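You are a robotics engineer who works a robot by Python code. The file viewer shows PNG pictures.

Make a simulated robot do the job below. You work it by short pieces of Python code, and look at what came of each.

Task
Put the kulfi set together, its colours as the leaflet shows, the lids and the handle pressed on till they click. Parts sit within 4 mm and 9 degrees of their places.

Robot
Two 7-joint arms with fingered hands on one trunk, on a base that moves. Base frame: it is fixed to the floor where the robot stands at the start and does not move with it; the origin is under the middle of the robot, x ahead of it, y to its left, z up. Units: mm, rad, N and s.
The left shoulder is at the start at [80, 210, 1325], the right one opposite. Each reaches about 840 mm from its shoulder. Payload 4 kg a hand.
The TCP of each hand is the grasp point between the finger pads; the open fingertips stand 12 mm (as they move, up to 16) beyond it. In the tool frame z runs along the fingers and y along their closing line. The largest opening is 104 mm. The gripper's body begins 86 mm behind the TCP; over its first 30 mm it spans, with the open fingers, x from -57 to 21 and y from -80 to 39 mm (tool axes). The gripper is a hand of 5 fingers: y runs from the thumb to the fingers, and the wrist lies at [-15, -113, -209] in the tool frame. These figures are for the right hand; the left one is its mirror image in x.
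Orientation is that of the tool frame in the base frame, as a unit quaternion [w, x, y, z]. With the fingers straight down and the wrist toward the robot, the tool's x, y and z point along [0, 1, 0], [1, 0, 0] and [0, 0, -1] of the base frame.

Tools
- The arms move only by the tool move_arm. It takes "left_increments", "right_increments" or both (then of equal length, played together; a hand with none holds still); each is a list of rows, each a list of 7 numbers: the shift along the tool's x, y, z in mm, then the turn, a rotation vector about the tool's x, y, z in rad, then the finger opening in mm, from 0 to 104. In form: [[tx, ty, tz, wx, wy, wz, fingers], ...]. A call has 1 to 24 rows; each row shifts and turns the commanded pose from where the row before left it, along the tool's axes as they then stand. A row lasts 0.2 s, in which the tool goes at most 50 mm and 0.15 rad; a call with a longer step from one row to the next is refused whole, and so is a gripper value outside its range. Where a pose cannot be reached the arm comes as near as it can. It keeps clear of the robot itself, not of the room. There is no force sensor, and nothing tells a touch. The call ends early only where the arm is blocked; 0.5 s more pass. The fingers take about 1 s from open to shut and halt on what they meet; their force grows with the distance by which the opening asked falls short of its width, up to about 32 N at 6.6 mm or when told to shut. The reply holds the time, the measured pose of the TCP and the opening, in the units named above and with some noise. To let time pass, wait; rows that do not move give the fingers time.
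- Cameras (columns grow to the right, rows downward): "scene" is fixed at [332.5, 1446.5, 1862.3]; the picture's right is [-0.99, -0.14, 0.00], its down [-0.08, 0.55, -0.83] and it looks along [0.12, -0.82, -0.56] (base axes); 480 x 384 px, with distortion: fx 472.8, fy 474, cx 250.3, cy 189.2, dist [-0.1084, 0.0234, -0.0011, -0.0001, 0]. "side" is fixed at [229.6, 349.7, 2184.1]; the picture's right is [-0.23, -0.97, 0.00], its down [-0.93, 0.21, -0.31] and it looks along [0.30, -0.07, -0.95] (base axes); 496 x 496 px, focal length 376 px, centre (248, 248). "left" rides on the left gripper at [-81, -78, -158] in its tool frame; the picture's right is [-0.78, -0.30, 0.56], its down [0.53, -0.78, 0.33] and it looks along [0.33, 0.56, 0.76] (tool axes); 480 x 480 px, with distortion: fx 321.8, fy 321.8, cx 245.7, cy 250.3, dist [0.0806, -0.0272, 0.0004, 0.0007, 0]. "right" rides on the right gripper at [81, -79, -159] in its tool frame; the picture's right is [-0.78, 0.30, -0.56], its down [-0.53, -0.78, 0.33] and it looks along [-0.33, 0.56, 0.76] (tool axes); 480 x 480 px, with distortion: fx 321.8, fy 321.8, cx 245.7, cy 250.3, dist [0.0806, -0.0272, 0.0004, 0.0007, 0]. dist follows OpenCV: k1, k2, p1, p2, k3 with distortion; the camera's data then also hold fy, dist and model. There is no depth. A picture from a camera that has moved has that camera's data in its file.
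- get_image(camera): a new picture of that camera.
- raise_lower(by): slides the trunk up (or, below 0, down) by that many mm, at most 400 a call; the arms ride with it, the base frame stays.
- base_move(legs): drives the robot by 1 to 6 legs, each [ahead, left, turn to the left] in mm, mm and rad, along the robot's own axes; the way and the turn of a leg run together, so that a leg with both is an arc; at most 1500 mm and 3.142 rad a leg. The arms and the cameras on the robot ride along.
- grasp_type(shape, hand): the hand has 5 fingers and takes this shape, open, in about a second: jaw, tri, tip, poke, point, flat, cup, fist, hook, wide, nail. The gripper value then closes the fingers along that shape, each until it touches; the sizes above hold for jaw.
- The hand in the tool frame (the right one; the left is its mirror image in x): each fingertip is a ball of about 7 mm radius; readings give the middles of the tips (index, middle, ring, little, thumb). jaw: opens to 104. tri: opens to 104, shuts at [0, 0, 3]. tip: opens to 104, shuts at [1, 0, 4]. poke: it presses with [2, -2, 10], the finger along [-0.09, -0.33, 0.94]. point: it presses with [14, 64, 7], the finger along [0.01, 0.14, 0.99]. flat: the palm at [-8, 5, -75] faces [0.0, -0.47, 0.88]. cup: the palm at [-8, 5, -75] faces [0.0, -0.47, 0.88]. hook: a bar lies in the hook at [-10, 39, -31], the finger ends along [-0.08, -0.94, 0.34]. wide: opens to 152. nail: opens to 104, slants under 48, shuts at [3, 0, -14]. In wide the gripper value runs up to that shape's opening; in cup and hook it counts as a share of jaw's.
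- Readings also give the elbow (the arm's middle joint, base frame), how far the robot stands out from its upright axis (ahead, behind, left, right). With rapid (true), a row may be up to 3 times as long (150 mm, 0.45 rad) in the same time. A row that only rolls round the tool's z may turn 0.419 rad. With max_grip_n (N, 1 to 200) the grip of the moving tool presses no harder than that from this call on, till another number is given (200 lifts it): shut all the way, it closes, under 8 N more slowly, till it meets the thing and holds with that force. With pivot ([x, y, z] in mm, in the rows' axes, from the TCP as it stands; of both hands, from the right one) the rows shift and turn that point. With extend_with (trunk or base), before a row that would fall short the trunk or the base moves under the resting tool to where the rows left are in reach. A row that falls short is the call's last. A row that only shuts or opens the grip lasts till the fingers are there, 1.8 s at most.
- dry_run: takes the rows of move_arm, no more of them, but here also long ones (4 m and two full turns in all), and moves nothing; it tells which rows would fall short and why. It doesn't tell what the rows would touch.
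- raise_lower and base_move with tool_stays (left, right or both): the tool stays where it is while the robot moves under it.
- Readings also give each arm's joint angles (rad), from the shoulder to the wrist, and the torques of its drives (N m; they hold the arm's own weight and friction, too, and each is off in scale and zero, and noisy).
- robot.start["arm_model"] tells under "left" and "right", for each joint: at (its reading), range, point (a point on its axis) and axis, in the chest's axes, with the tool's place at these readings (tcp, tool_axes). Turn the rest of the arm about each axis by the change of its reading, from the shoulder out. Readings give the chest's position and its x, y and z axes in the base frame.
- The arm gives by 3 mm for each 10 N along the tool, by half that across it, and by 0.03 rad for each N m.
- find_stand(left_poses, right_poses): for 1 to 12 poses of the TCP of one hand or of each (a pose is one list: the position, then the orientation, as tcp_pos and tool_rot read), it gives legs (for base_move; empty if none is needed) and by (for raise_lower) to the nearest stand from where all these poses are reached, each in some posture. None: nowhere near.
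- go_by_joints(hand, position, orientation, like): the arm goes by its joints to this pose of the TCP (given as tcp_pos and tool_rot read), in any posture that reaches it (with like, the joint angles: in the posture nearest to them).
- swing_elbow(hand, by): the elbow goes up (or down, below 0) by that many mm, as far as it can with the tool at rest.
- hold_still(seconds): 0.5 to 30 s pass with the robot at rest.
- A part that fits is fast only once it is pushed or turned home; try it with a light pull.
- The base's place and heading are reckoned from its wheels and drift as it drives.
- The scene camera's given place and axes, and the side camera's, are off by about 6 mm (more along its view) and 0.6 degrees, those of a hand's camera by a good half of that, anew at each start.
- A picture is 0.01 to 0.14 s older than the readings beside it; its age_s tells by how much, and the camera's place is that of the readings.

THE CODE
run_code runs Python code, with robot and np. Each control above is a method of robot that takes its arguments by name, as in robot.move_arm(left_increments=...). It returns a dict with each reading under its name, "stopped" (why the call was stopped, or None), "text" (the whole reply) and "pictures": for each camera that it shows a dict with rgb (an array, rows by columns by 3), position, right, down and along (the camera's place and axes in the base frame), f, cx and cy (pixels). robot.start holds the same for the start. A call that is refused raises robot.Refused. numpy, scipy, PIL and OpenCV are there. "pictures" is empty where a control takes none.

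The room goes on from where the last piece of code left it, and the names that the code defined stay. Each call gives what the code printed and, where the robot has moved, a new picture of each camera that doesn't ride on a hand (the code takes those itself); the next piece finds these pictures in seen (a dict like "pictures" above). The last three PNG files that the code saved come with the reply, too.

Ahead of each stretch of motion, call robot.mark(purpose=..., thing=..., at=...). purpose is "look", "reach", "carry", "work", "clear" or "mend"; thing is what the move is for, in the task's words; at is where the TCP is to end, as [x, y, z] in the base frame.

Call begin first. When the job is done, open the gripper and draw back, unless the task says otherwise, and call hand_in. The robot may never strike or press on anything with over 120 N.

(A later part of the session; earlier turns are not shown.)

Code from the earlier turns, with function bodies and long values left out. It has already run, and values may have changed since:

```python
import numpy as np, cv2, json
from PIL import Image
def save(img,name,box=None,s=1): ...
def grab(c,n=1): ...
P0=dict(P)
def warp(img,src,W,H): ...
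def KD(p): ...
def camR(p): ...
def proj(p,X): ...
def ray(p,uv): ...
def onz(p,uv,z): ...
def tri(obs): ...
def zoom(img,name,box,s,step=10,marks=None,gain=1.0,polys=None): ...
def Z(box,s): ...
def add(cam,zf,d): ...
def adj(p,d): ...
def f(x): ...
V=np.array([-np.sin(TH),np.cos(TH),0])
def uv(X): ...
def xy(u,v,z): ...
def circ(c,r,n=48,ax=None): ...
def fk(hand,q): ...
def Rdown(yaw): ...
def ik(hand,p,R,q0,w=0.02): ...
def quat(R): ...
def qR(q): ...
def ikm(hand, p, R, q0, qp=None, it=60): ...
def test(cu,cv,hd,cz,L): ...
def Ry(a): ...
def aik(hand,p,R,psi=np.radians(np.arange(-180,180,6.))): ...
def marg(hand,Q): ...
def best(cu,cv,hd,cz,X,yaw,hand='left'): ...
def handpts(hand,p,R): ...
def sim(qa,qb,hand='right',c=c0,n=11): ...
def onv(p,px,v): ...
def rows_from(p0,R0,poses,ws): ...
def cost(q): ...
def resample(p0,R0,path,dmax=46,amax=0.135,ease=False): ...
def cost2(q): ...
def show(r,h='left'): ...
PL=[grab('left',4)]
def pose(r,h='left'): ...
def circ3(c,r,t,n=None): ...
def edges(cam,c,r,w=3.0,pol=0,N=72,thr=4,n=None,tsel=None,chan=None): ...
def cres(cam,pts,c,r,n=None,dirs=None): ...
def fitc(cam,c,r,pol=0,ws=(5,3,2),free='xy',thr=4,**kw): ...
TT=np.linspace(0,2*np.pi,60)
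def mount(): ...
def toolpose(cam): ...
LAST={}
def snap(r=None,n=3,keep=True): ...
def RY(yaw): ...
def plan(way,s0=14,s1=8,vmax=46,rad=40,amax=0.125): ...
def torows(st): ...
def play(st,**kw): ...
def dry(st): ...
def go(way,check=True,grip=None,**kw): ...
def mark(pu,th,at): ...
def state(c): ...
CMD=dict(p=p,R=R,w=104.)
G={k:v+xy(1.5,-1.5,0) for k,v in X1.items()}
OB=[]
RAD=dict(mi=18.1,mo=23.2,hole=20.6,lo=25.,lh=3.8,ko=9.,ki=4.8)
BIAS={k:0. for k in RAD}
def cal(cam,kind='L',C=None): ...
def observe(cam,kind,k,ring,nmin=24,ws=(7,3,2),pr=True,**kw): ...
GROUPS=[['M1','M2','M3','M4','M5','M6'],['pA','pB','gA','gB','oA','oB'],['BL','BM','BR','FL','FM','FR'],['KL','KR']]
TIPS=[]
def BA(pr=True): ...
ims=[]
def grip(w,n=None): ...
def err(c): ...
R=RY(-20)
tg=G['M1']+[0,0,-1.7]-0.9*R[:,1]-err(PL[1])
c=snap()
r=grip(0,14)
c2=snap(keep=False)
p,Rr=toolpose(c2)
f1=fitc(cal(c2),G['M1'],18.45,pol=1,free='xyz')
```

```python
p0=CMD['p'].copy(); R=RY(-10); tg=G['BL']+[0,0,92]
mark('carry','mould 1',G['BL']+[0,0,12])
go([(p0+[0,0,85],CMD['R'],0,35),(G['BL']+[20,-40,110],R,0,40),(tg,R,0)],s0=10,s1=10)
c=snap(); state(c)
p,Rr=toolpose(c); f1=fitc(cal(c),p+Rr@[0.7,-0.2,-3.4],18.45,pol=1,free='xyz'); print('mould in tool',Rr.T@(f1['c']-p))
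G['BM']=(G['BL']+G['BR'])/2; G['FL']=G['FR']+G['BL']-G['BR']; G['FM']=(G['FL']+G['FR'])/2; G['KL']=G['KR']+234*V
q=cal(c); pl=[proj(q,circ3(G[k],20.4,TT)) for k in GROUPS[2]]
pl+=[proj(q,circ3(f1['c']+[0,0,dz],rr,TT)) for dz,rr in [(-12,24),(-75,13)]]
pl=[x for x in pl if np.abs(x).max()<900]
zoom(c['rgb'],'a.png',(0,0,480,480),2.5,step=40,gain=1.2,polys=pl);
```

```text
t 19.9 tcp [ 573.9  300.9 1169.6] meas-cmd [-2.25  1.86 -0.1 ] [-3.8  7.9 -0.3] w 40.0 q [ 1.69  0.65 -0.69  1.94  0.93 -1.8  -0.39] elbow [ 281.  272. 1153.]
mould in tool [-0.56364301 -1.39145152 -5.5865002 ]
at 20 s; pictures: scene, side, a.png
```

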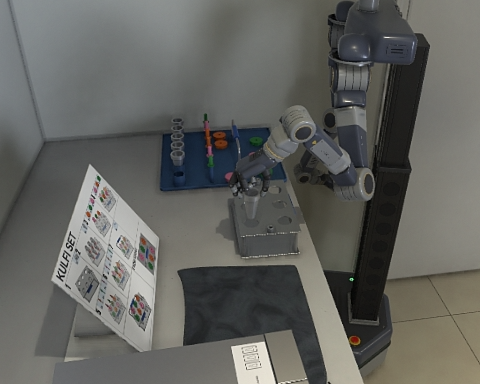

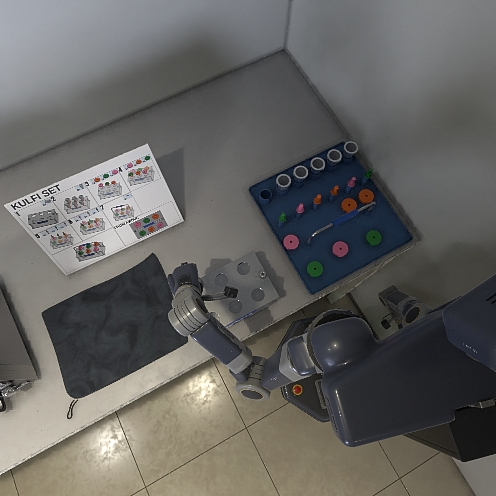

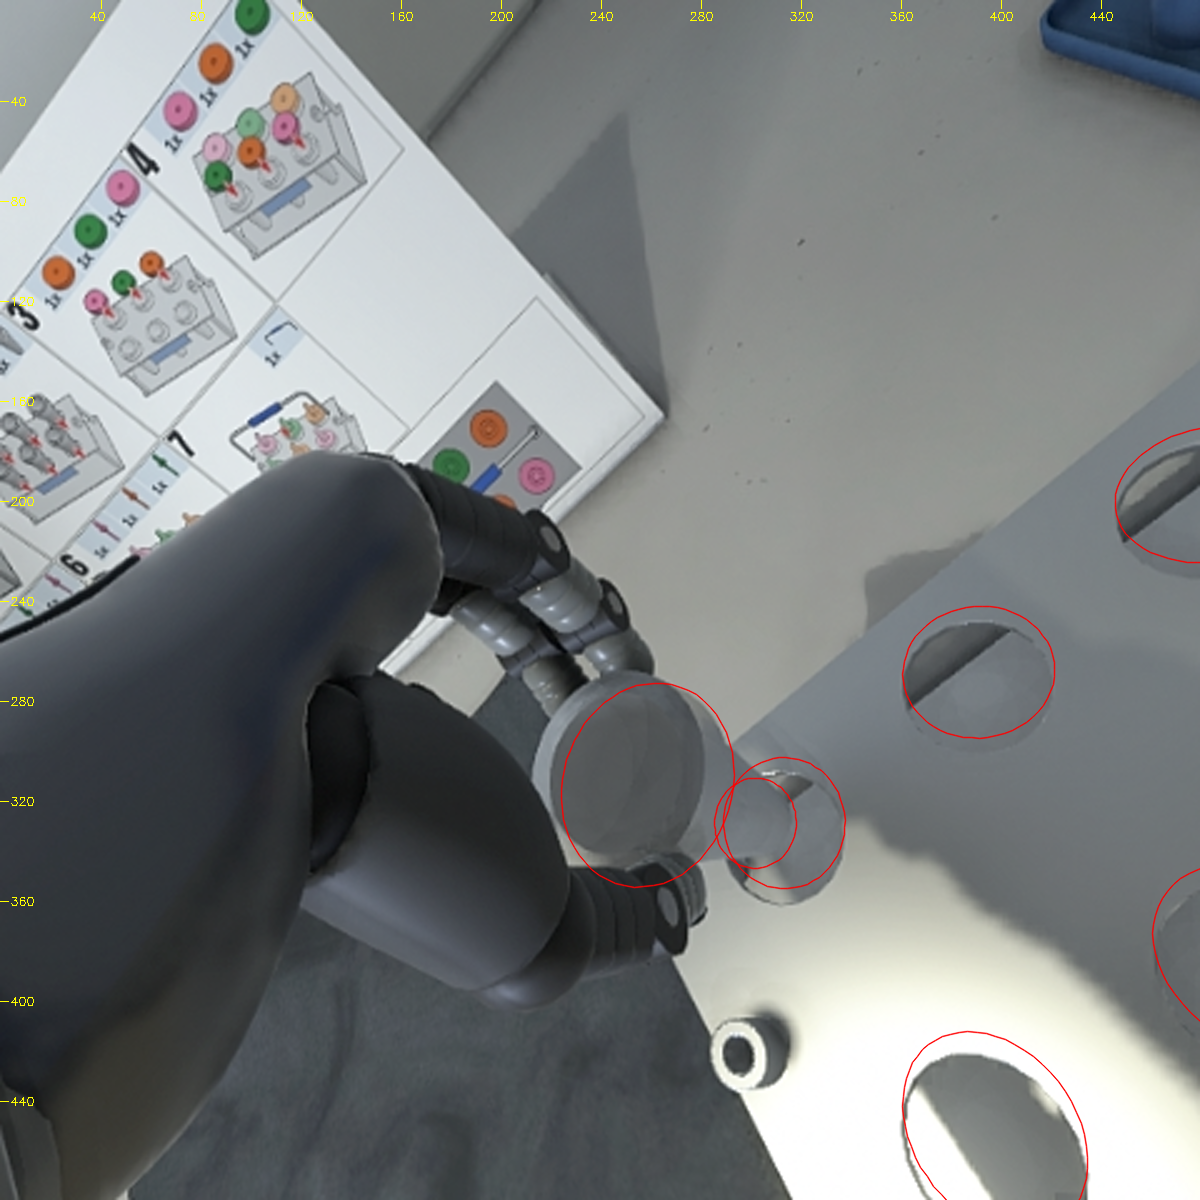

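```python
c=PL[-1]; q=cal(c)
sh=onz(q,[(389.5,274)],G['BM'][2])[0]-G['BM']; print(uv(sh))
for k in GROUPS[2]+['KL','KR']: G[k]=G[k]+sh
G['KL']=onz(q,[(295.2,421.5)],G['KR'][2])[0]
for k in GROUPS[2]: observe(c,'L',k,'hole',ws=(4,2.5,2),thr=2,nmin=15)
observe(c,'L','KL','ki',ws=(3,2,2))
BA()
def enh(img,name,box,s,polys=None,step=20,lo=2,hi=98):
    x0,y0,x1,y1=box; sub=img[y0:y1,x0:x1].astype(float); a,b=np.percentile(sub,[lo,hi])
    im=np.clip((img.astype(float)-a)/(b-a)*255,0,255).astype(np.uint8)
    return zoom(im,name,box,s,step=step,polys=polys)
q=cal(c);p,Rr=toolpose(c); mc=p+Rr@[0.7,-0.2,-3.4]
pl=[proj(q,circ3(G['BL'],20.4,TT))]+[proj(q,circ3(mc+Rr[:,2]*dz,rr,TT)) for dz,rr in [(0,24),(0,18.5),(12,24),(75,12)]]
Image.fromarray(np.vstack([enh(c['rgb'],None,(200,255,350,370),7,None,hi=80),enh(c['rgb'],None,(200,255,350,370),7,pl,hi=80)])).save('a.png')
```

```text
[-3.76683963  3.08457528  0.        ]
   BL hole [-0.   0.3] 20.22 53 0.24
   BM hole [0.4 0.2] 20.1 70 0.27
   BR hole [0.2 0.1] 20.18 25 0.19
   FL hole [0.2 0.3] 20.32 37 0.15
   FM hole [0.4 1.4] 19.33 16 0.2
   KL ki [-0.   0.3] 4.82 72 0.14
cost 858.1 1514 {'left': [0.7355, 3.6029, 1.8641, -0.0077, 0.0031, 0.0097], 'right': [-1.5511, -0.8096, 2.472, -0.0088, -0.0102, -0.0021], 'odo': [2.8265, -3.404, 0.0058]} sd [0.2915 0.3648 0.6771 0.0013 0.0009 0.001 ]
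{'hole': (np.float64(20.3), np.float64(0.37)), 'ki': (np.float64(4.81), np.float64(0.0)), 'lh': (np.float64(4.13), np.float64(-0.2)), 'mi': (np.float64(18.6), np.float64(-0.14)), 'mo': (np.float64(24.1), np.float64(-0.02))} max pose err [0.546  0.272  0.4684 0.0008 0.0006 0.0005]
BL [ 574.1  303.6 1072.7] [0.4 0.6 1. ]; BM [ 574.9  227.4 1072.8] [0.4 0.4 1. ]; BR [ 575.2  151.3 1072.9] [0.5 0.4 1. ]; FL [ 482.4  303.  1072.8] [0.4 0.5 1. ]; FM [ 482.2  227.5 1072.8] [0.4 0.5 1. ]; FR [ 505.3  129.9 1072.8] [0.6 1.2 1. ]; KL [ 526.8  342.6 1093.2] [0.5 2.4 5. ]; KR [ 528.7  108.5 1093.2] [0.6 0.8 5. ]; M1 [ 777.7  -38.9 1075.8] [0.4 0.4 0.7]; M2 [ 778.  -105.2 1075.7] [0.5 0.4 0.7]; M3 [ 778.3 -171.5 1075.8] [0.5 0.4 0.7]; M4 [ 778.7 -238.  1075.7] [0.5 0.4 0.7]; M5 [ 779.  -304.4 1075.7] [0.6 0.5 0.7]; M6 [ 779.2 -370.9 1075.7] [0.7 0.6 0.7]; gA [ 478.5  -59.8 1014.4] [1.  0.8 1.6]; gB [ 478.8 -286.6 1014.4] [1.3 0.7 1.6]; oA [ 615.6 -278.  1014.4] [1.6 0.5 1.6]; oB [ 617.  -348.2 1014.4] [1.7 0.6 1.6]; pA [ 594.3  -37.4 1014.4] [1.2 0.7 1.6]; pB [ 497.6 -168.4 1014.4] [1.1 0.6 1.6];
at 20 s; pictures: a.png
```

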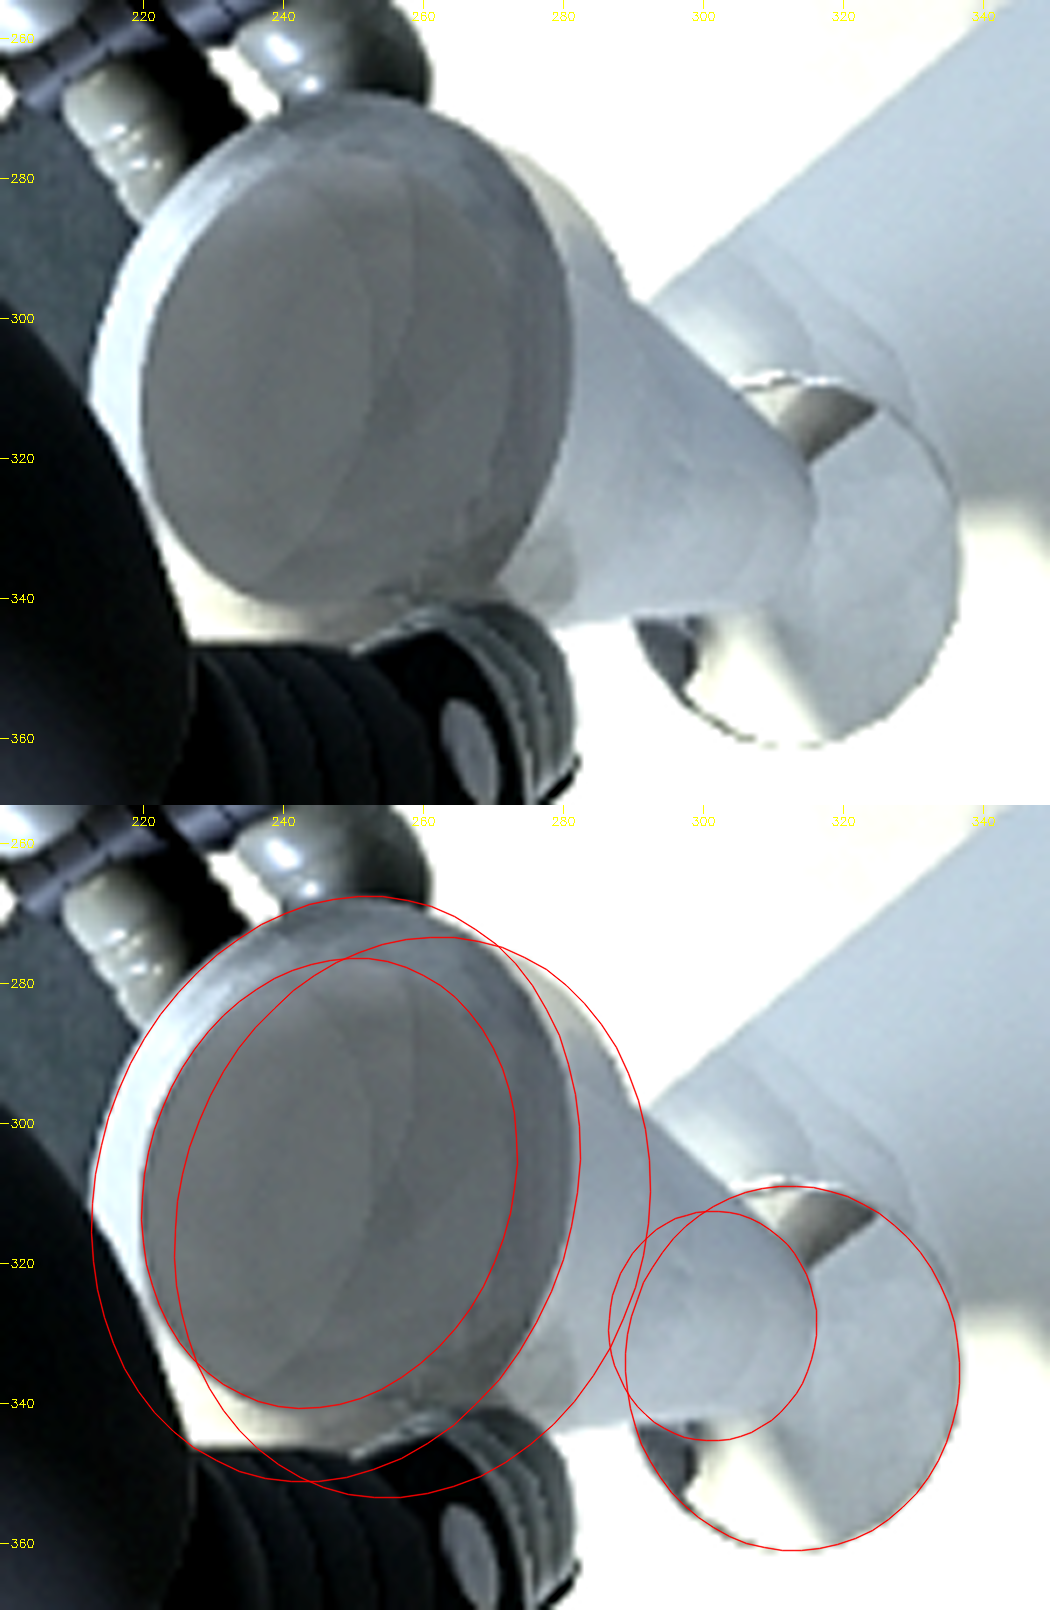

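```python
OB[:]=[o for o in OB if not(o['k']=='FM')]
G['FR']=G['FL']+G['BR']-G['BL']; BIAS['hole']=0; RAD['hole']=20.4
BA()
```

```text
cost 135.4 1502 {'left': [0.8381, 3.4896, 2.7925, -0.007, 0.003, 0.0099], 'right': [-1.5205, -0.874, 3.0668, -0.009, -0.0092, -0.0015], 'odo': [3.0699, -3.7673, 0.0059]} sd [0.2844 0.3573 0.6939 0.0013 0.0009 0.0009]
{'hole': (np.float64(20.37), np.float64(0.34)), 'ki': (np.float64(4.78), np.float64(0.01)), 'lh': (np.float64(4.14), np.float64(-0.2)), 'mi': (np.float64(18.6), np.float64(-0.14)), 'mo': (np.float64(24.11), np.float64(-0.02))} max pose err [0.5745 0.1349 0.4945 0.0007 0.0005 0.0004]
BL [ 574.7  303.9 1071.3] [0.4 0.5 1. ]; BM [ 575.5  227.6 1071.4] [0.5 0.4 1. ]; BR [ 575.8  151.3 1071.5] [0.5 0.4 1. ]; FL [ 482.8  303.3 1071.4] [0.4 0.5 1. ]; FR [ 483.9  150.7 1071.4] [0.4 0.5 1. ]; KL [ 526.9  342.2 1093.8] [0.5 2.4 5. ]; KR [ 529.1  108.1 1093.8] [0.6 0.8 5. ]; M1 [ 778.2  -38.8 1075. ] [0.5 0.4 0.7]; M2 [ 778.5 -105.2 1074.9] [0.5 0.4 0.7]; M3 [ 778.9 -171.5 1074.9] [0.5 0.4 0.7]; M4 [ 779.3 -237.9 1074.9] [0.5 0.4 0.7]; M5 [ 779.5 -304.4 1074.9] [0.6 0.5 0.7]; M6 [ 779.8 -370.8 1074.9] [0.7 0.6 0.7]; gA [ 478.9  -60.  1013.6] [1.  0.8 1.6]; gB [ 479.3 -286.9 1013.6] [1.2 0.7 1.6]; oA [ 616.1 -278.2 1013.6] [1.6 0.5 1.6]; oB [ 617.5 -348.3 1013.6] [1.7 0.6 1.6]; pA [ 594.7  -37.5 1013.6] [1.2 0.7 1.6]; pB [ 498.1 -168.6 1013.6] [1.1 0.6 1.6];
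at 20 s; pictures: none, as the robot has not moved
```

```python
G['FM']=(G['FL']+G['FR'])/2
R=RY(-10); tg=G['BL']-R@[0.3,-0.2,0]-err(PL[-1])*[1,1,0]; tg[2]=1085
mark('carry','mould 1',tg)
go([(tg+[0,0,55],R,0),(tg,R,0)],s1=5,vmax=28)
c=snap(keep=False); state(c)
mark('clear','mould 1',tg)
r=grip(62); c2=snap(); state(c2)
G['mBL']=G['BL']+[0,0,10]
p,Rr=toolpose(c2)
for rr,pol in [(18.5,1),(24,0)]:
    f1=fitc(cal(c2),G['mBL'],rr,pol=pol,free='xyz',ws=(4,2.5,2),thr=2); print(uv(f1['c']).round(1),f1['n'],f1['rms'])
for k in ['BM','BR','FL','FM']: observe(c2,'L',k,'hole',ws=(3,2,2),thr=2,nmin=22)
observe(c2,'L','KL','ki',ws=(5,3,2))
Image.fromarray(np.hstack([zoom(x['rgb'],None,(170,170,480,480),2.4,step=40,gain=1.1) for x in (c,c2)])).save('a.png')
```

```text
t 21.6 tcp [ 574.   303.  1083.4] meas-cmd [-3.04  1.23 -1.56] [-1.   7.  -0.7] w 39.3 q [ 1.62  0.36 -0.58  1.87  0.7  -1.69 -0.68] elbow [ 279.  190. 1112.]
t 23.1 tcp [ 574.1  302.8 1083.8] meas-cmd [-3.    1.1  -1.23] [-1.4  6.7 -1.1] w 61.2 q [ 1.62  0.36 -0.58  1.87  0.7  -1.69 -0.68] elbow [ 279.  190. 1112.]
[ 574.9  305.5 1082.8] 69 0.1574569506419477
[ 574.9  305.4 1083. ] 56 0.14742455148146977
   BM hole [-0.6  1. ] 20.58 65 0.27
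  skip BR hole 20 18.4
   FL hole [ 0.5 -0.4] 19.68 27 0.3
  skip FM hole 17 20.2
   KL ki [-1.  -1.8] 4.57 72 0.16
at 23 s; pictures: scene, side, a.png
```

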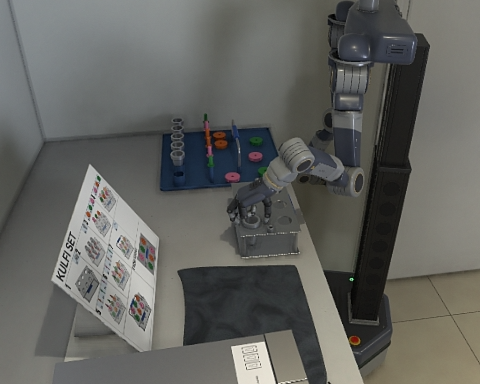

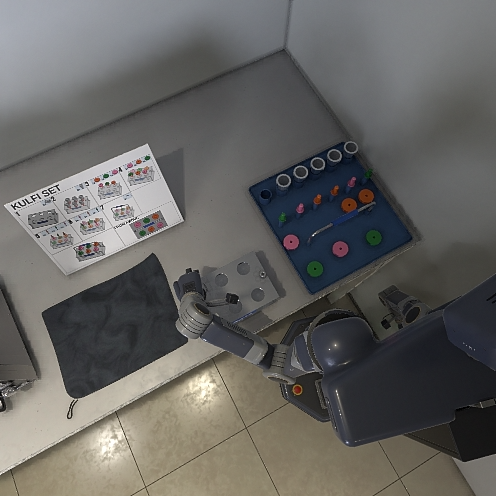

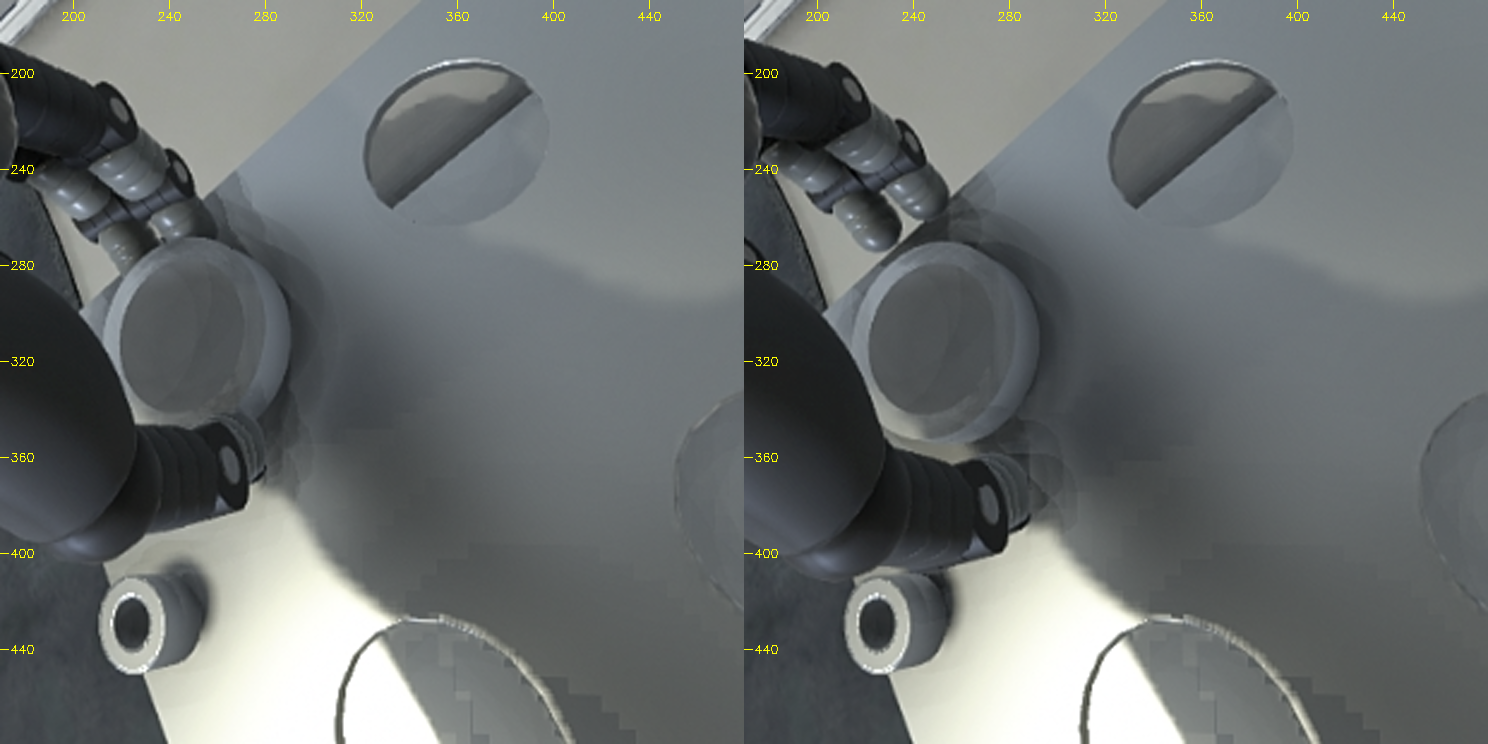

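```python
def elbows(st,q=None):
    r=LAST['r']; cc=np.array(r['chest position']); Rc=np.array(r['chest axes']).T; q=np.array(r['left_joint angles']) if q is None else q; out=[]
    for p,R,w in st:
        q,e,pts=ikm('left',Rc.T@(p-cc),Rc.T@R,q,it=7); out.append([*uv(Rc@pts[3]+cc),e,marg('left',q)])
    return np.array(out)
def intool(c,X): p,R=toolpose(c); return R.T@(X-p)
ERR=dict(tray=xy(-1.8,-0.5,-1.2),stand=xy(-2.8,1.2,-1.4))
def reach_mould(k,yaw,via):
    R=RY(yaw); tg=G[k]+[0,0,1.0]+0.2*R[:,1]-ERR['tray']
    mark('reach','mould '+k[1],tg)
    go([(CMD['p']+[0,0,75],CMD['R'],62,45)]+via+[(tg+[0,0,75],R,64,45),(tg,R,64)],s0=12,s1=6)
    c=snap(); state(c); ERR['tray']=err(c)
    f1=fitc(cal(c),G[k],RAD['mi'],pol=1,thr=2); d=intool(c,f1['c']); print('mould in tool',d.round(1),f1['n'])
    for kk in GROUPS[0][int(k[1])-1:]:
        observe(c,'L',kk,'mi',pr=False,nmin=40); observe(c,'L',kk,'mo',ws=(2.5,2,2),pr=False,nmin=60)
    return c,d
def carry_mould(k,hole,yaw,zc=1180):
    r=grip(0,14); print('grip',r['left_width'])
    assert 36<r['left_width']<47
    p0=CMD['p'].copy(); R=RY(yaw); tg=G[hole]-R@[0.3,-0.2,0]-ERR['stand']; tg[2]=1085
    mark('carry','mould '+k[1],tg)
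    a=p0.copy(); a[2]=zc+10; b=tg.copy(); b[2]=zc+10
    go([(a,CMD['R'],0,55),(b,R,0,25),(tg+[0,0,24],R,0)],s0=10,s1=12)
    c=snap(keep=False); state(c); ERR['stand']=err(c); return c
def seat_mould(k,hole):
    R=CMD['R']; tg=G[hole]-R@[0.3,-0.2,0]-ERR['stand']*[1,1,0]; tg[2]=1085
    go([(tg,R,0)],s0=8,s1=5)
    mark('clear','mould '+k[1],tg)
    r=grip(62); c=snap(); state(c); ERR['stand']=err(c)
    G['m'+hole]=G[hole]*[1,1,0]+[0,0,G['mBL'][2]]
    for h in GROUPS[2]:
        if 'm'+h in G:
            observe(c,'L','m'+h,'mi',ws=(4,2.5,2),thr=2,nmin=45,pr=False); observe(c,'L','m'+h,'mo',ws=(2.5,2,2),thr=2,nmin=50,pr=False)
    for kk in ['KL','KR']: observe(c,'L',kk,'ki',ws=(4,3,2),nmin=50,pr=False)
    f1=fitc(cal(c),G['m'+hole],RAD['mi'],pol=1,free='xyz',ws=(4,2.5,2),thr=2); print('seated',hole,uv(f1['c']).round(1),'hole',uv(G[hole]).round(1),f1['n'])
    return c
GROUPS.append(['m'+h for h in GROUPS[2]])
G['mBL']=xy(574.9,305.3,1082.5)
observe(PL[-1],'L','mBL','mi',ws=(3,2,2),thr=2); observe(PL[-1],'L','mBL','mo',ws=(2.5,2,2),thr=2)
for k in ['BL','BM','BR','FL','FM','FR']: G[k]=G[k]+xy(-0.2,0.6,0)
c1,d=reach_mould('M2',-25,[])
assert np.abs(d[:2]).max()<3
c2=carry_mould('M2','FL',0)
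Image.fromarray(np.hstack([zoom(x['rgb'],None,(170,170,480,480),2.4,step=40,gain=1.1) for x in (c1,c2)])).save('a.png')
```

```text
mBL mi [0.2 0.3] 18.53 69 0.16
   mBL mo [0.3 0.3] 24.08 55 0.15
t 26.8 tcp [ 778.1 -105.4 1076.4] meas-cmd [-2.37 -0.6  -0.67] [2.6 2.6 0.3] w 62.6 q [ 0.4   0.8  -0.81  1.32  0.41 -1.25  0.26] elbow [ 470.  142. 1182.]
mould in tool [ 0.5 -1.8  1.5] 70
grip 39.5
t 32.8 tcp [ 484.5  304.2 1110.2] meas-cmd [-1.06  1.81  1.17] [1.4 3.9 1.6] w 39.1 q [ 1.75  0.19 -0.38  2.14  0.68 -1.9  -0.74] elbow [ 265.  139. 1103.]
at 33 s; pictures: scene, side, a.png
```

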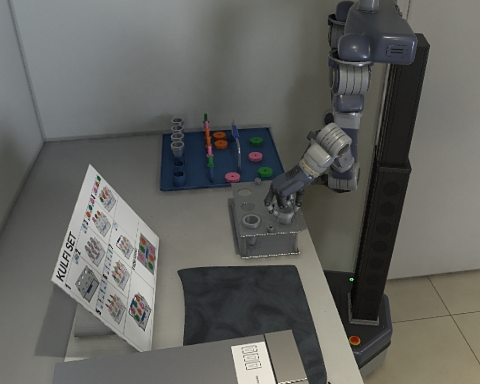

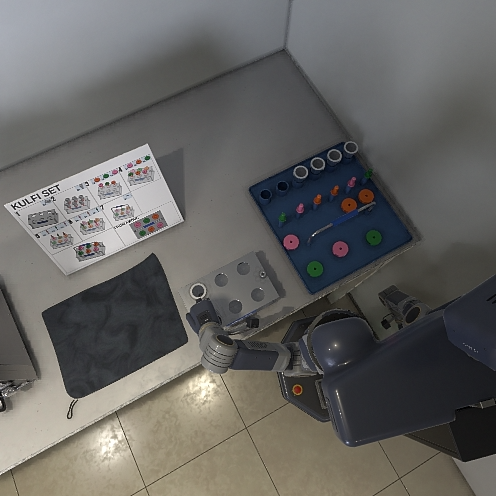

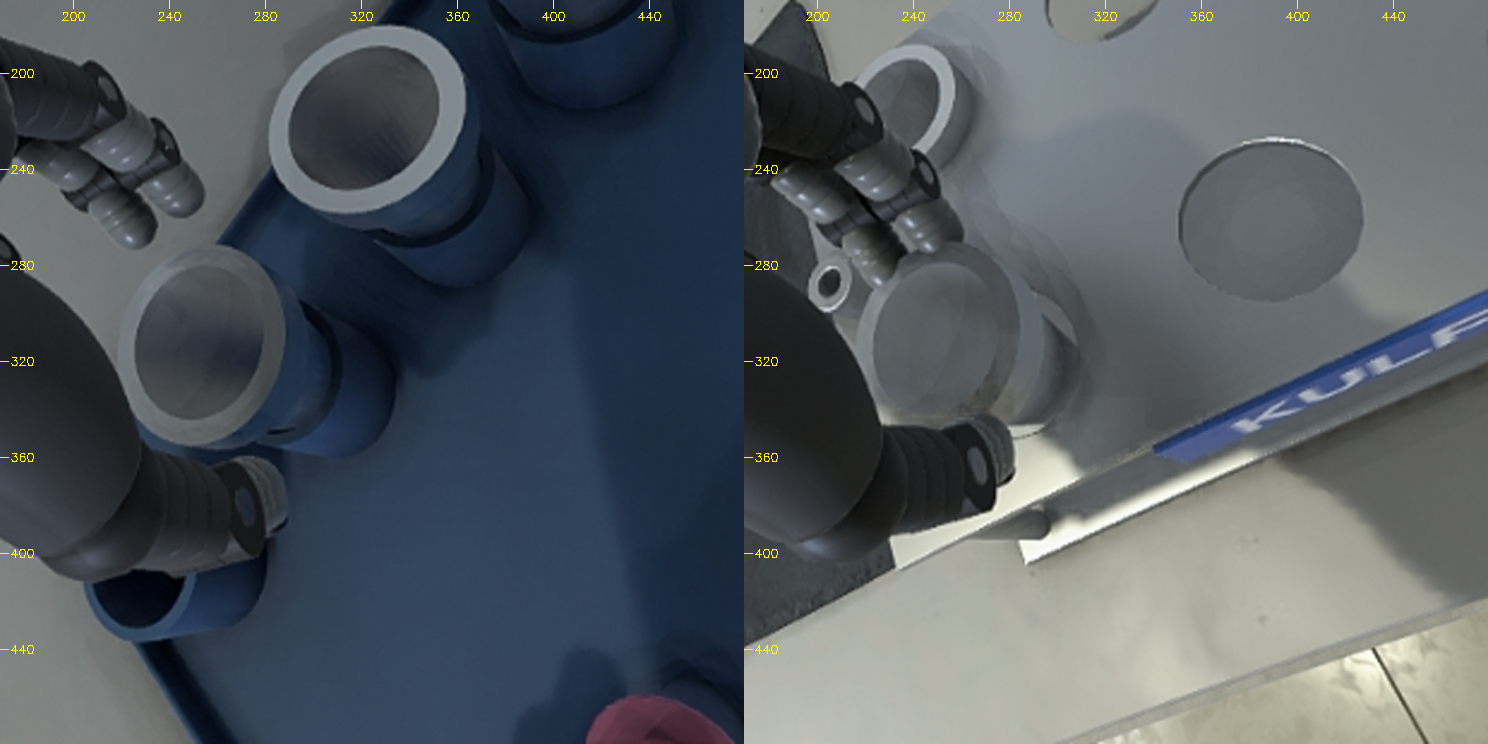

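```python
c=seat_mould('M2','FL')
for o in OB:
    if o['ring']=='hole': o['nrm']=o['nrm'][::3] if len(o['nrm'])>24 else o['nrm']
BA()
zoom(c['rgb'],'a.png',(170,130,480,440),3,step=40,gain=1.1);
```

```text
t 35.4 tcp [ 483.1  303.  1086.8] meas-cmd [-0.77  1.17  1.75] [1.7 3.  2. ] w 60.9 q [ 1.66  0.11 -0.26  2.12  0.62 -1.84 -0.83] elbow [ 266.  117. 1100.]
seated FL [ 484.9  305.1 1083.2] hole [ 482.6  303.9 1071.4] 58
cost 268.4 1800 {'left': [0.8029, 3.4418, 2.7744, -0.007, 0.0031, 0.0099], 'right': [-1.5303, -0.8685, 3.1273, -0.009, -0.0091, -0.0015], 'odo': [3.0103, -3.7976, 0.006]} sd [0.2707 0.3275 0.669  0.0012 0.0008 0.0009]
{'hole': (np.float64(20.38), np.float64(0.33)), 'ki': (np.float64(4.63), np.float64(0.08)), 'lh': (np.float64(4.14), np.float64(-0.2)), 'mi': (np.float64(18.64), np.float64(-0.16)), 'mo': (np.float64(24.12), np.float64(-0.02))} max pose err [0.5416 1.065  0.8553 0.0028 0.0013 0.0019]
BL [ 574.3  303.7 1071.3] [0.5 0.6 0.9]; BM [ 575.2  228.2 1071.3] [0.5 0.5 0.9]; BR [ 575.6  151.2 1071.3] [0.5 0.4 0.9]; FL [ 482.5  302.9 1071.3] [0.4 0.6 0.9]; FR [ 483.7  150.5 1071.3] [0.4 0.5 0.9]; KL [ 526.7  342.3 1091.9] [0.4 0.7 0.8]; KR [ 529.1  108.1 1092. ] [0.4 0.5 0.8]; M1 [ 778.1  -38.8 1074.9] [0.4 0.4 0.7]; M2 [ 778.4 -105.1 1074.9] [0.4 0.3 0.7]; M3 [ 778.7 -171.5 1074.9] [0.5 0.3 0.7]; M4 [ 778.9 -237.9 1074.9] [0.5 0.4 0.7]; M5 [ 779.4 -304.4 1074.9] [0.6 0.5 0.7]; M6 [ 779.6 -370.8 1074.9] [0.7 0.6 0.7]; gA [ 478.8  -60.  1013.6] [1.  0.8 1.6]; gB [ 479.2 -286.8 1013.6] [1.2 0.7 1.6]; mBL [ 575.1  305.5 1083.3] [0.4 0.5 0.7]; mFL [ 485.   305.2 1083.4] [0.4 0.5 0.7]; oA [ 616.  -278.1 1013.6] [1.6 0.5 1.6]; oB [ 617.4 -348.2 1013.6] [1.6 0.6 1.6]; pA [ 594.6  -37.4 1013.6] [1.2 0.7 1.6]; pB [ 498.  -168.6 1013.6] [1.1 0.6 1.6];
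at 35 s; pictures: scene, side, a.png
```

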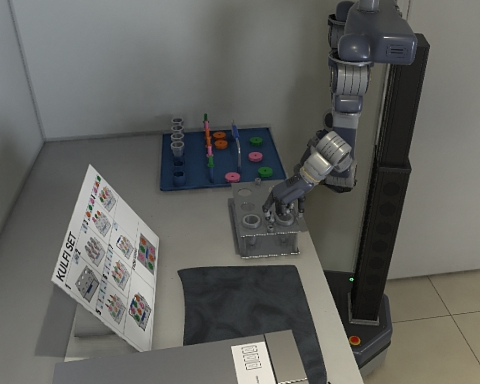

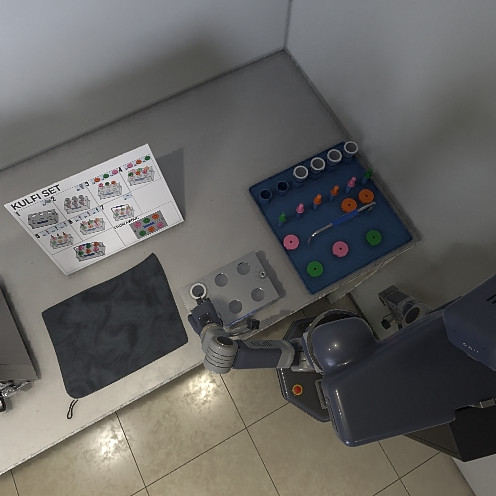

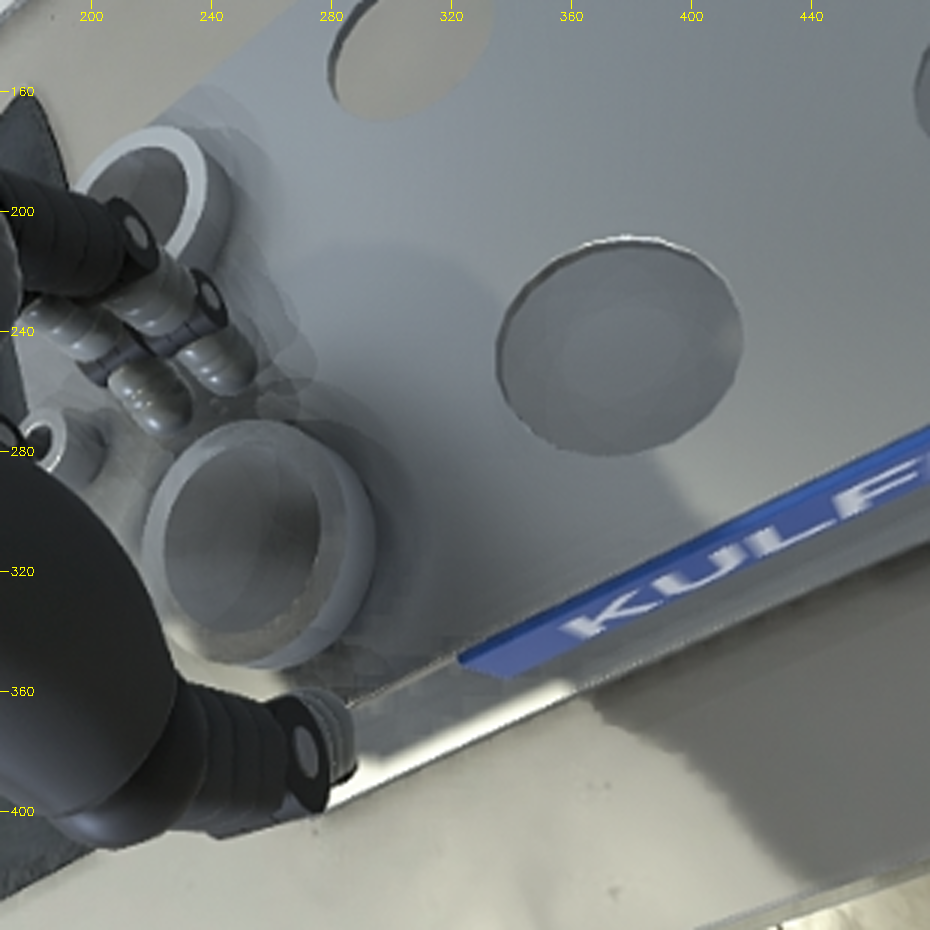

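```python
OB[:]=[o for o in OB if o['ring']!='hole']
for k,(a,b) in dict(BL=(575.1,305.4),FL=(484.7,305),BM=(575.7,229.4),BR=(576.3,153.4),FM=(485.2,229),FR=(485.8,153)).items(): G[k]=xy(a,b,1072.5)
def reach_mould(k,yaw,via=[]):
    R=RY(yaw); tg=G[k]+[0,0,-1.3]-0.6*R[:,1]-ERR['tray']
    mark('reach','mould '+k[1],tg)
    go([(CMD['p']+[0,0,75],CMD['R'],62,45)]+via+[(tg+[0,0,85],R,64,45),(tg,R,64)],s0=12,s1=6)
    c=snap(); state(c); ERR['tray']=err(c)
    f1=fitc(cal(c),G[k],RAD['mi'],pol=1,thr=2); d=intool(c,f1['c']); print('mould in tool',d.round(1),f1['n'])
    for kk in GROUPS[0][int(k[1]):]:
        observe(c,'L',kk,'mi',pr=True,nmin=40); observe(c,'L',kk,'mo',ws=(2.5,2,2),pr=False,nmin=60)
    return c,d
ERR['stand']=xy(-1.5,1.3,0)
ims=[]
for k,yp,h,yh in [('M3',-30,'FM',-20),('M4',-35,'BM',-20)]:
    c1,d=reach_mould(k,yp)
    assert np.abs(d[:2]).max()<3
    c2=carry_mould(k,h,yh,zc=1180)
    c3=seat_mould(k,h)
    ims.append(np.hstack([zoom(x['rgb'],None,(170,170,480,480),1.6,step=40,gain=1.1) for x in (c1,c2,c3)]))
Image.fromarray(np.vstack(ims)).save('a.png')
```

```text
t 39.7 tcp [ 777.4 -169.9 1071.8] meas-cmd [-3.2   0.64 -2.45] [ 4.8  2.9 -0.1] w 62.1 q [ 0.26  0.88 -0.85  1.18  0.46 -1.19  0.29] elbow [ 493.  116. 1199.]
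mould in tool [-1.6 -0.2 -3.1] 66
   M4 mi [-2.4  1. ] 18.37 72 0.08
   M5 mi [-2.5  1.7] 18.36 72 0.07
  skip M6 mi 33 18.4
grip 41.3
t 47.9 tcp [ 486.2  227.9 1109.7] meas-cmd [-0.55  0.53  0.72] [-0.   2.9 -5.7] w 37.4 q [ 0.2   1.6   2.    2.23 -0.97 -1.77 -2.59] elbow [ 565.   66. 1416.]
t 50.4 tcp [ 484.1  228.  1084.7] meas-cmd [-1.75 -0.13 -0.31] [ 1.8  3.2 -4.7] w 61.9 q [ 0.23  1.55  2.08  2.2  -0.91 -1.73 -2.63] elbow [ 568.   75. 1404.]
seated FM [ 483.7  226.4 1083.3] hole [ 485.2  229.  1072.5] 44
t 55.4 tcp [ 779.  -238.6 1075.1] meas-cmd [-2.62 -0.43 -0.98] [ 2.8  2.  -7. ] w 63.4 q [-0.77  1.46  1.85  0.98 -1.16 -0.77 -0.83] elbow [ 408. -166. 1373.]
mould in tool [ 0.2 -2.3  0.2] 70
   M5 mi [-1.9  0.9] 18.51 72 0.08
   M6 mi [-1.9  0.9] 18.53 72 0.07
grip 41.2
t 61.2 tcp [ 574.4  231.3 1110.7] meas-cmd [-3.15  2.12  1.68] [-1.4  3.2 -0.7] w 37.0 q [ 0.02  1.58  1.92  2.02 -0.89 -1.64 -2.22] elbow [ 555.    8. 1408.]
t 64.6 tcp [ 578.6  229.1 1084.9] meas-cmd [-0.36  2.17 -0.06] [-1.2  3.7 -0.3] w 60.9 q [ 0.02  1.53  1.99  1.99 -0.82 -1.59 -2.24] elbow [ 555.    9. 1401.]
seated BM [ 577.2  230.6 1082.3] hole [ 575.7  229.4 1072.5] 45
at 65 s; pictures: scene, side, a.png
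```

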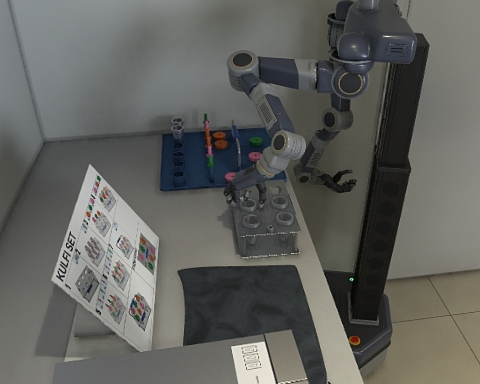

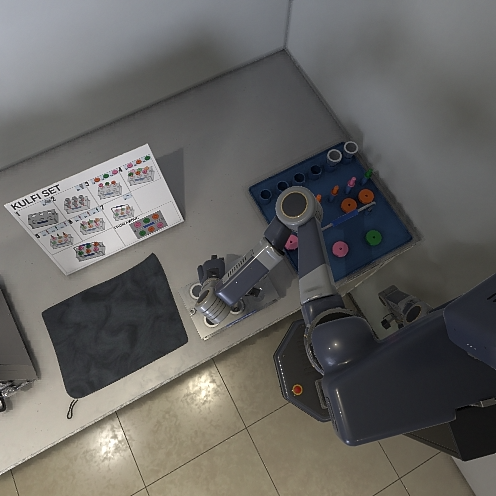

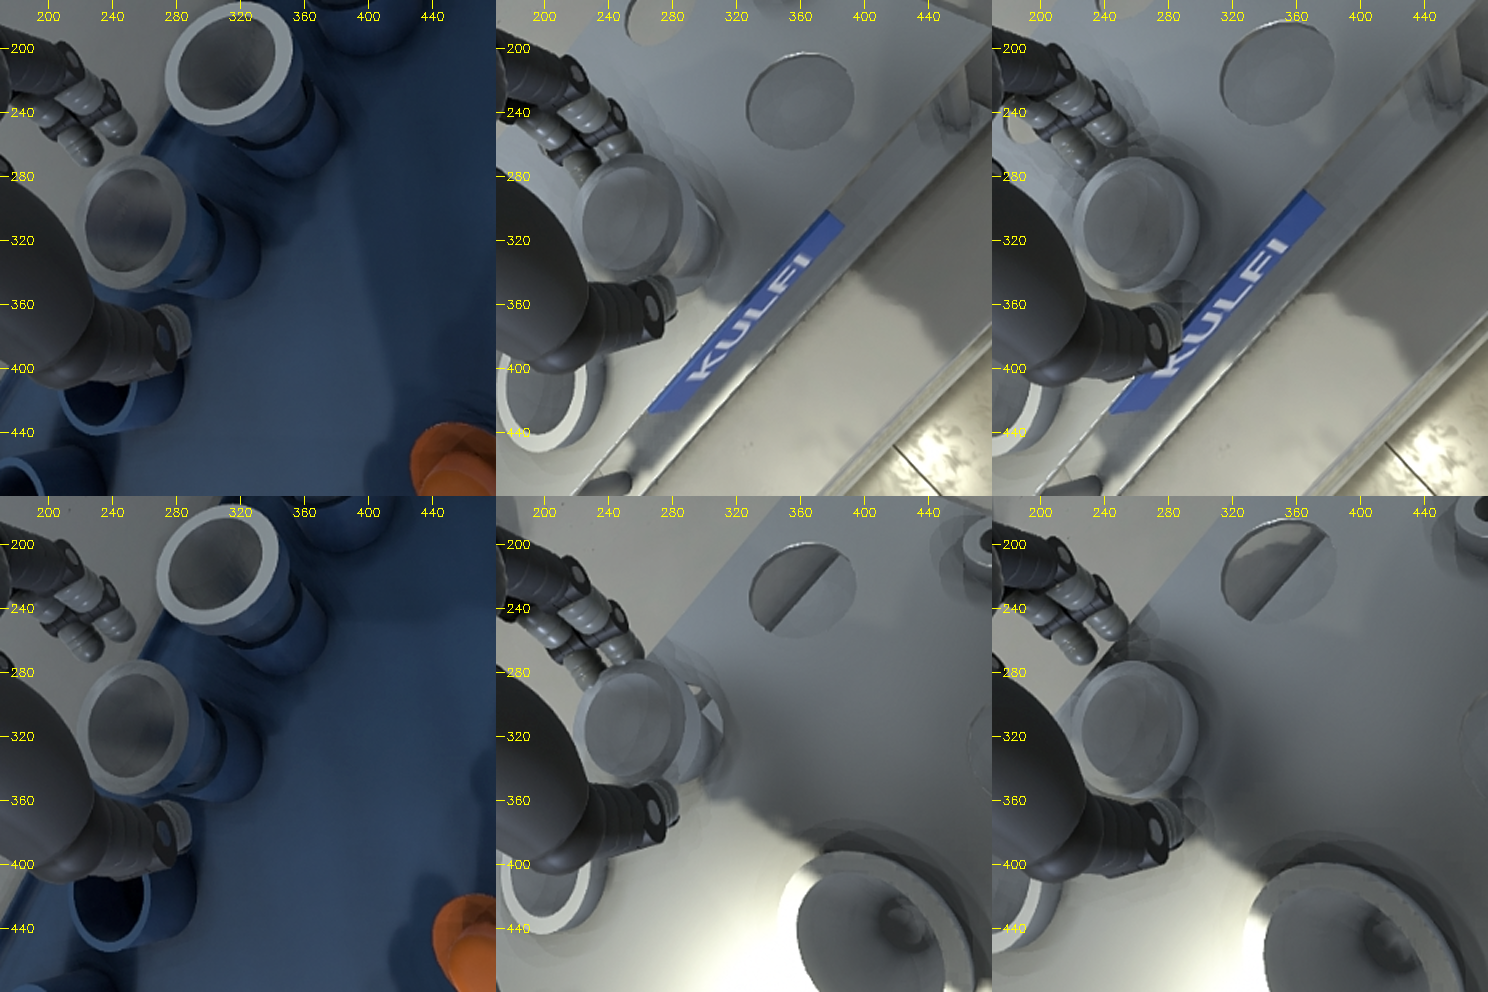

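```python
sd=grab('side',4); sc=grab('scene',4)
Image.fromarray(np.vstack([np.hstack([zoom(x['rgb'],None,(240,130,420,310),4,step=20,gain=1.4) for x in (P0['side'],sd)]),np.hstack([zoom(x['rgb'],None,(140,100,320,270),4,step=20,gain=1.4) for x in (P0['scene'],sc)])])).save('a.png')
r=LAST['r']; cc=np.array(r['chest position']); Rc=np.array(r['chest axes']).T; print(cc, r['robot x, y, heading'])
PSI=np.arange(-180,180,6)
def fmap(X,yaw,dz=0,R=None):
    R=RY(yaw) if R is None else R
    Q,E=aik('left',Rc.T@(X-cc-[0,0,dz]),Rc.T@R)
    if Q is None: return 'out'
    m=marg('left',Q); return ''.join('#' if x>0.25 else '+' if x>0.1 else '-' if x>0 else '.' for x in m)
p,R=toolpose(PL[-1]); Q,E=aik('left',Rc.T@(p-cc),Rc.T@R); print('now psi',PSI[np.argmin(np.abs(Q-r['left_joint angles']).sum(1))])
print(' '*22+''.join('|' if x%90==0 else ' ' for x in PSI))
for dz in (0,50):
  for k,z,yaws in [('BR',1085,[-20,-40]),('BR',1190,[-20,-40]),('FR',1085,[0,-20,-45]),('FR',1190,[0,-20,-45]),('FM',1190,[0,-20]),('FL',1085,[20,0,-20]),('FL',1190,[20,0]),('BL',1190,[0,-20]),('gA',1010,[0,-30]),('gA',1130,[0,-30]),('oB',1010,[-90]),('M6',1075,[-45])]:
    for y in yaws: print(f'{k} {z} {y} dz{dz}'.ljust(22)+fmap(G[k]*[1,1,0]+[0,0,z],y,dz))
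```

```text
[ 156.7  -40.8 1401.2] [152.6, -43.5, 0.004]
now psi -102
                      |              |              |              |              
BR 1085 -20 dz0       ......-++##########++++++++++##+.............---+++#++-.....
BR 1085 -40 dz0       ......-++######+++--........--++++-.........----+++#+--.....
BR 1190 -20 dz0       .........-++###++--..............-++#+++------------........
BR 1190 -40 dz0       .........-++#++-.................-++#+++------------........
FR 1085 0 dz0         ........--+++++++++++++++++.......................---.......
FR 1085 -20 dz0       .......-++++++++++-----------.......................--......
FR 1085 -45 dz0       .........--++++-....................................---.....
FR 1190 0 dz0         ............................................................
FR 1190 -20 dz0       .........-------............................................
FR 1190 -45 dz0       .........-+++-..............................................
FM 1190 0 dz0         .........-++++++-...........................................
FM 1190 -20 dz0       .........-++++-.............................................
FL 1085 20 dz0        ......-++############++++++###..............................
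FL 1085 0 dz0         ......-++######+++---.....---++.............................
FL 1085 -20 dz0       ......-++#####++-..............-............................
FL 1190 20 dz0        .........-++####++-.........................................
FL 1190 0 dz0         .........-++#++-............................................
BL 1190 0 dz0         ........--++####++--...........--++--.......................
BL 1190 -20 dz0       ........-++##++--...............--++-.......................
gA 1010 0 dz0         .........--++--..................-++##########++++--........
gA 1010 -30 dz0       ..........---++++--................-++++++++++++---.........
gA 1130 0 dz0         .......-+++---................-...........--+++++++++-......
gA 1130 -30 dz0       .......-+++++++++++----........++++++++++++++++++++++-......
oB 1010 -90 dz0       ......-++###########################################+.......
M6 1075 -45 dz0       ......-+++++++++++++++++++++++++++++++++++++++++++++++-.....
BR 1085 -20 dz50      .......-+++###################...............--++++++-......
BR 1085 -40 dz50      .......-++#######++++----+++++##............---+++#++.......
BR 1190 -20 dz50      .......--+######+++---......---+++++---.....-----+++--......
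BR 1190 -40 dz50      .......-++####++-..............--++++------------++++-......
FR 1085 0 dz50        ...........---+++++++++--........................-..........
FR 1085 -20 dz50      .........--++++##+++++++++-........................-........
FR 1085 -45 dz50      ...........-++++--..........-......................---......
FR 1190 0 dz50        .......-----------------------.....................---......
FR 1190 -20 dz50      .......--+++++++-....................................-......
FR 1190 -45 dz50      .......--+++++-......................................-......
FM 1190 0 dz50        .......--++++++++--...........-.............................
FM 1190 -20 dz50      .......--++##++-............................................
FL 1085 20 dz50       .......--+++#################...............................
FL 1085 0 dz50        .......-+++######++++++++++++#..............................
FL 1085 -20 dz50      .......-+++####++---.......---+.............................
FL 1190 20 dz50       .......--++######+++----...-----............................
FL 1190 0 dz50        .......--+####++--.............-............................
BL 1190 0 dz50        .......-++#######+++----------++++-..................-......
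BL 1190 -20 dz50      ......--++####+++-............--+++-........................
gA 1010 0 dz50        ...........----...................--+++++++++++---..........
gA 1010 -30 dz50      .............-----..................----++++----............
gA 1130 0 dz50        .......-++++--..................++++----+++++######++-......
gA 1130 -30 dz50      .......--+++++++++--.............-++++++++++++++++++--......
oB 1010 -90 dz50      .......-+##########################################+-.......
M6 1075 -45 dz50      out
at 65 s; pictures: a.png
```

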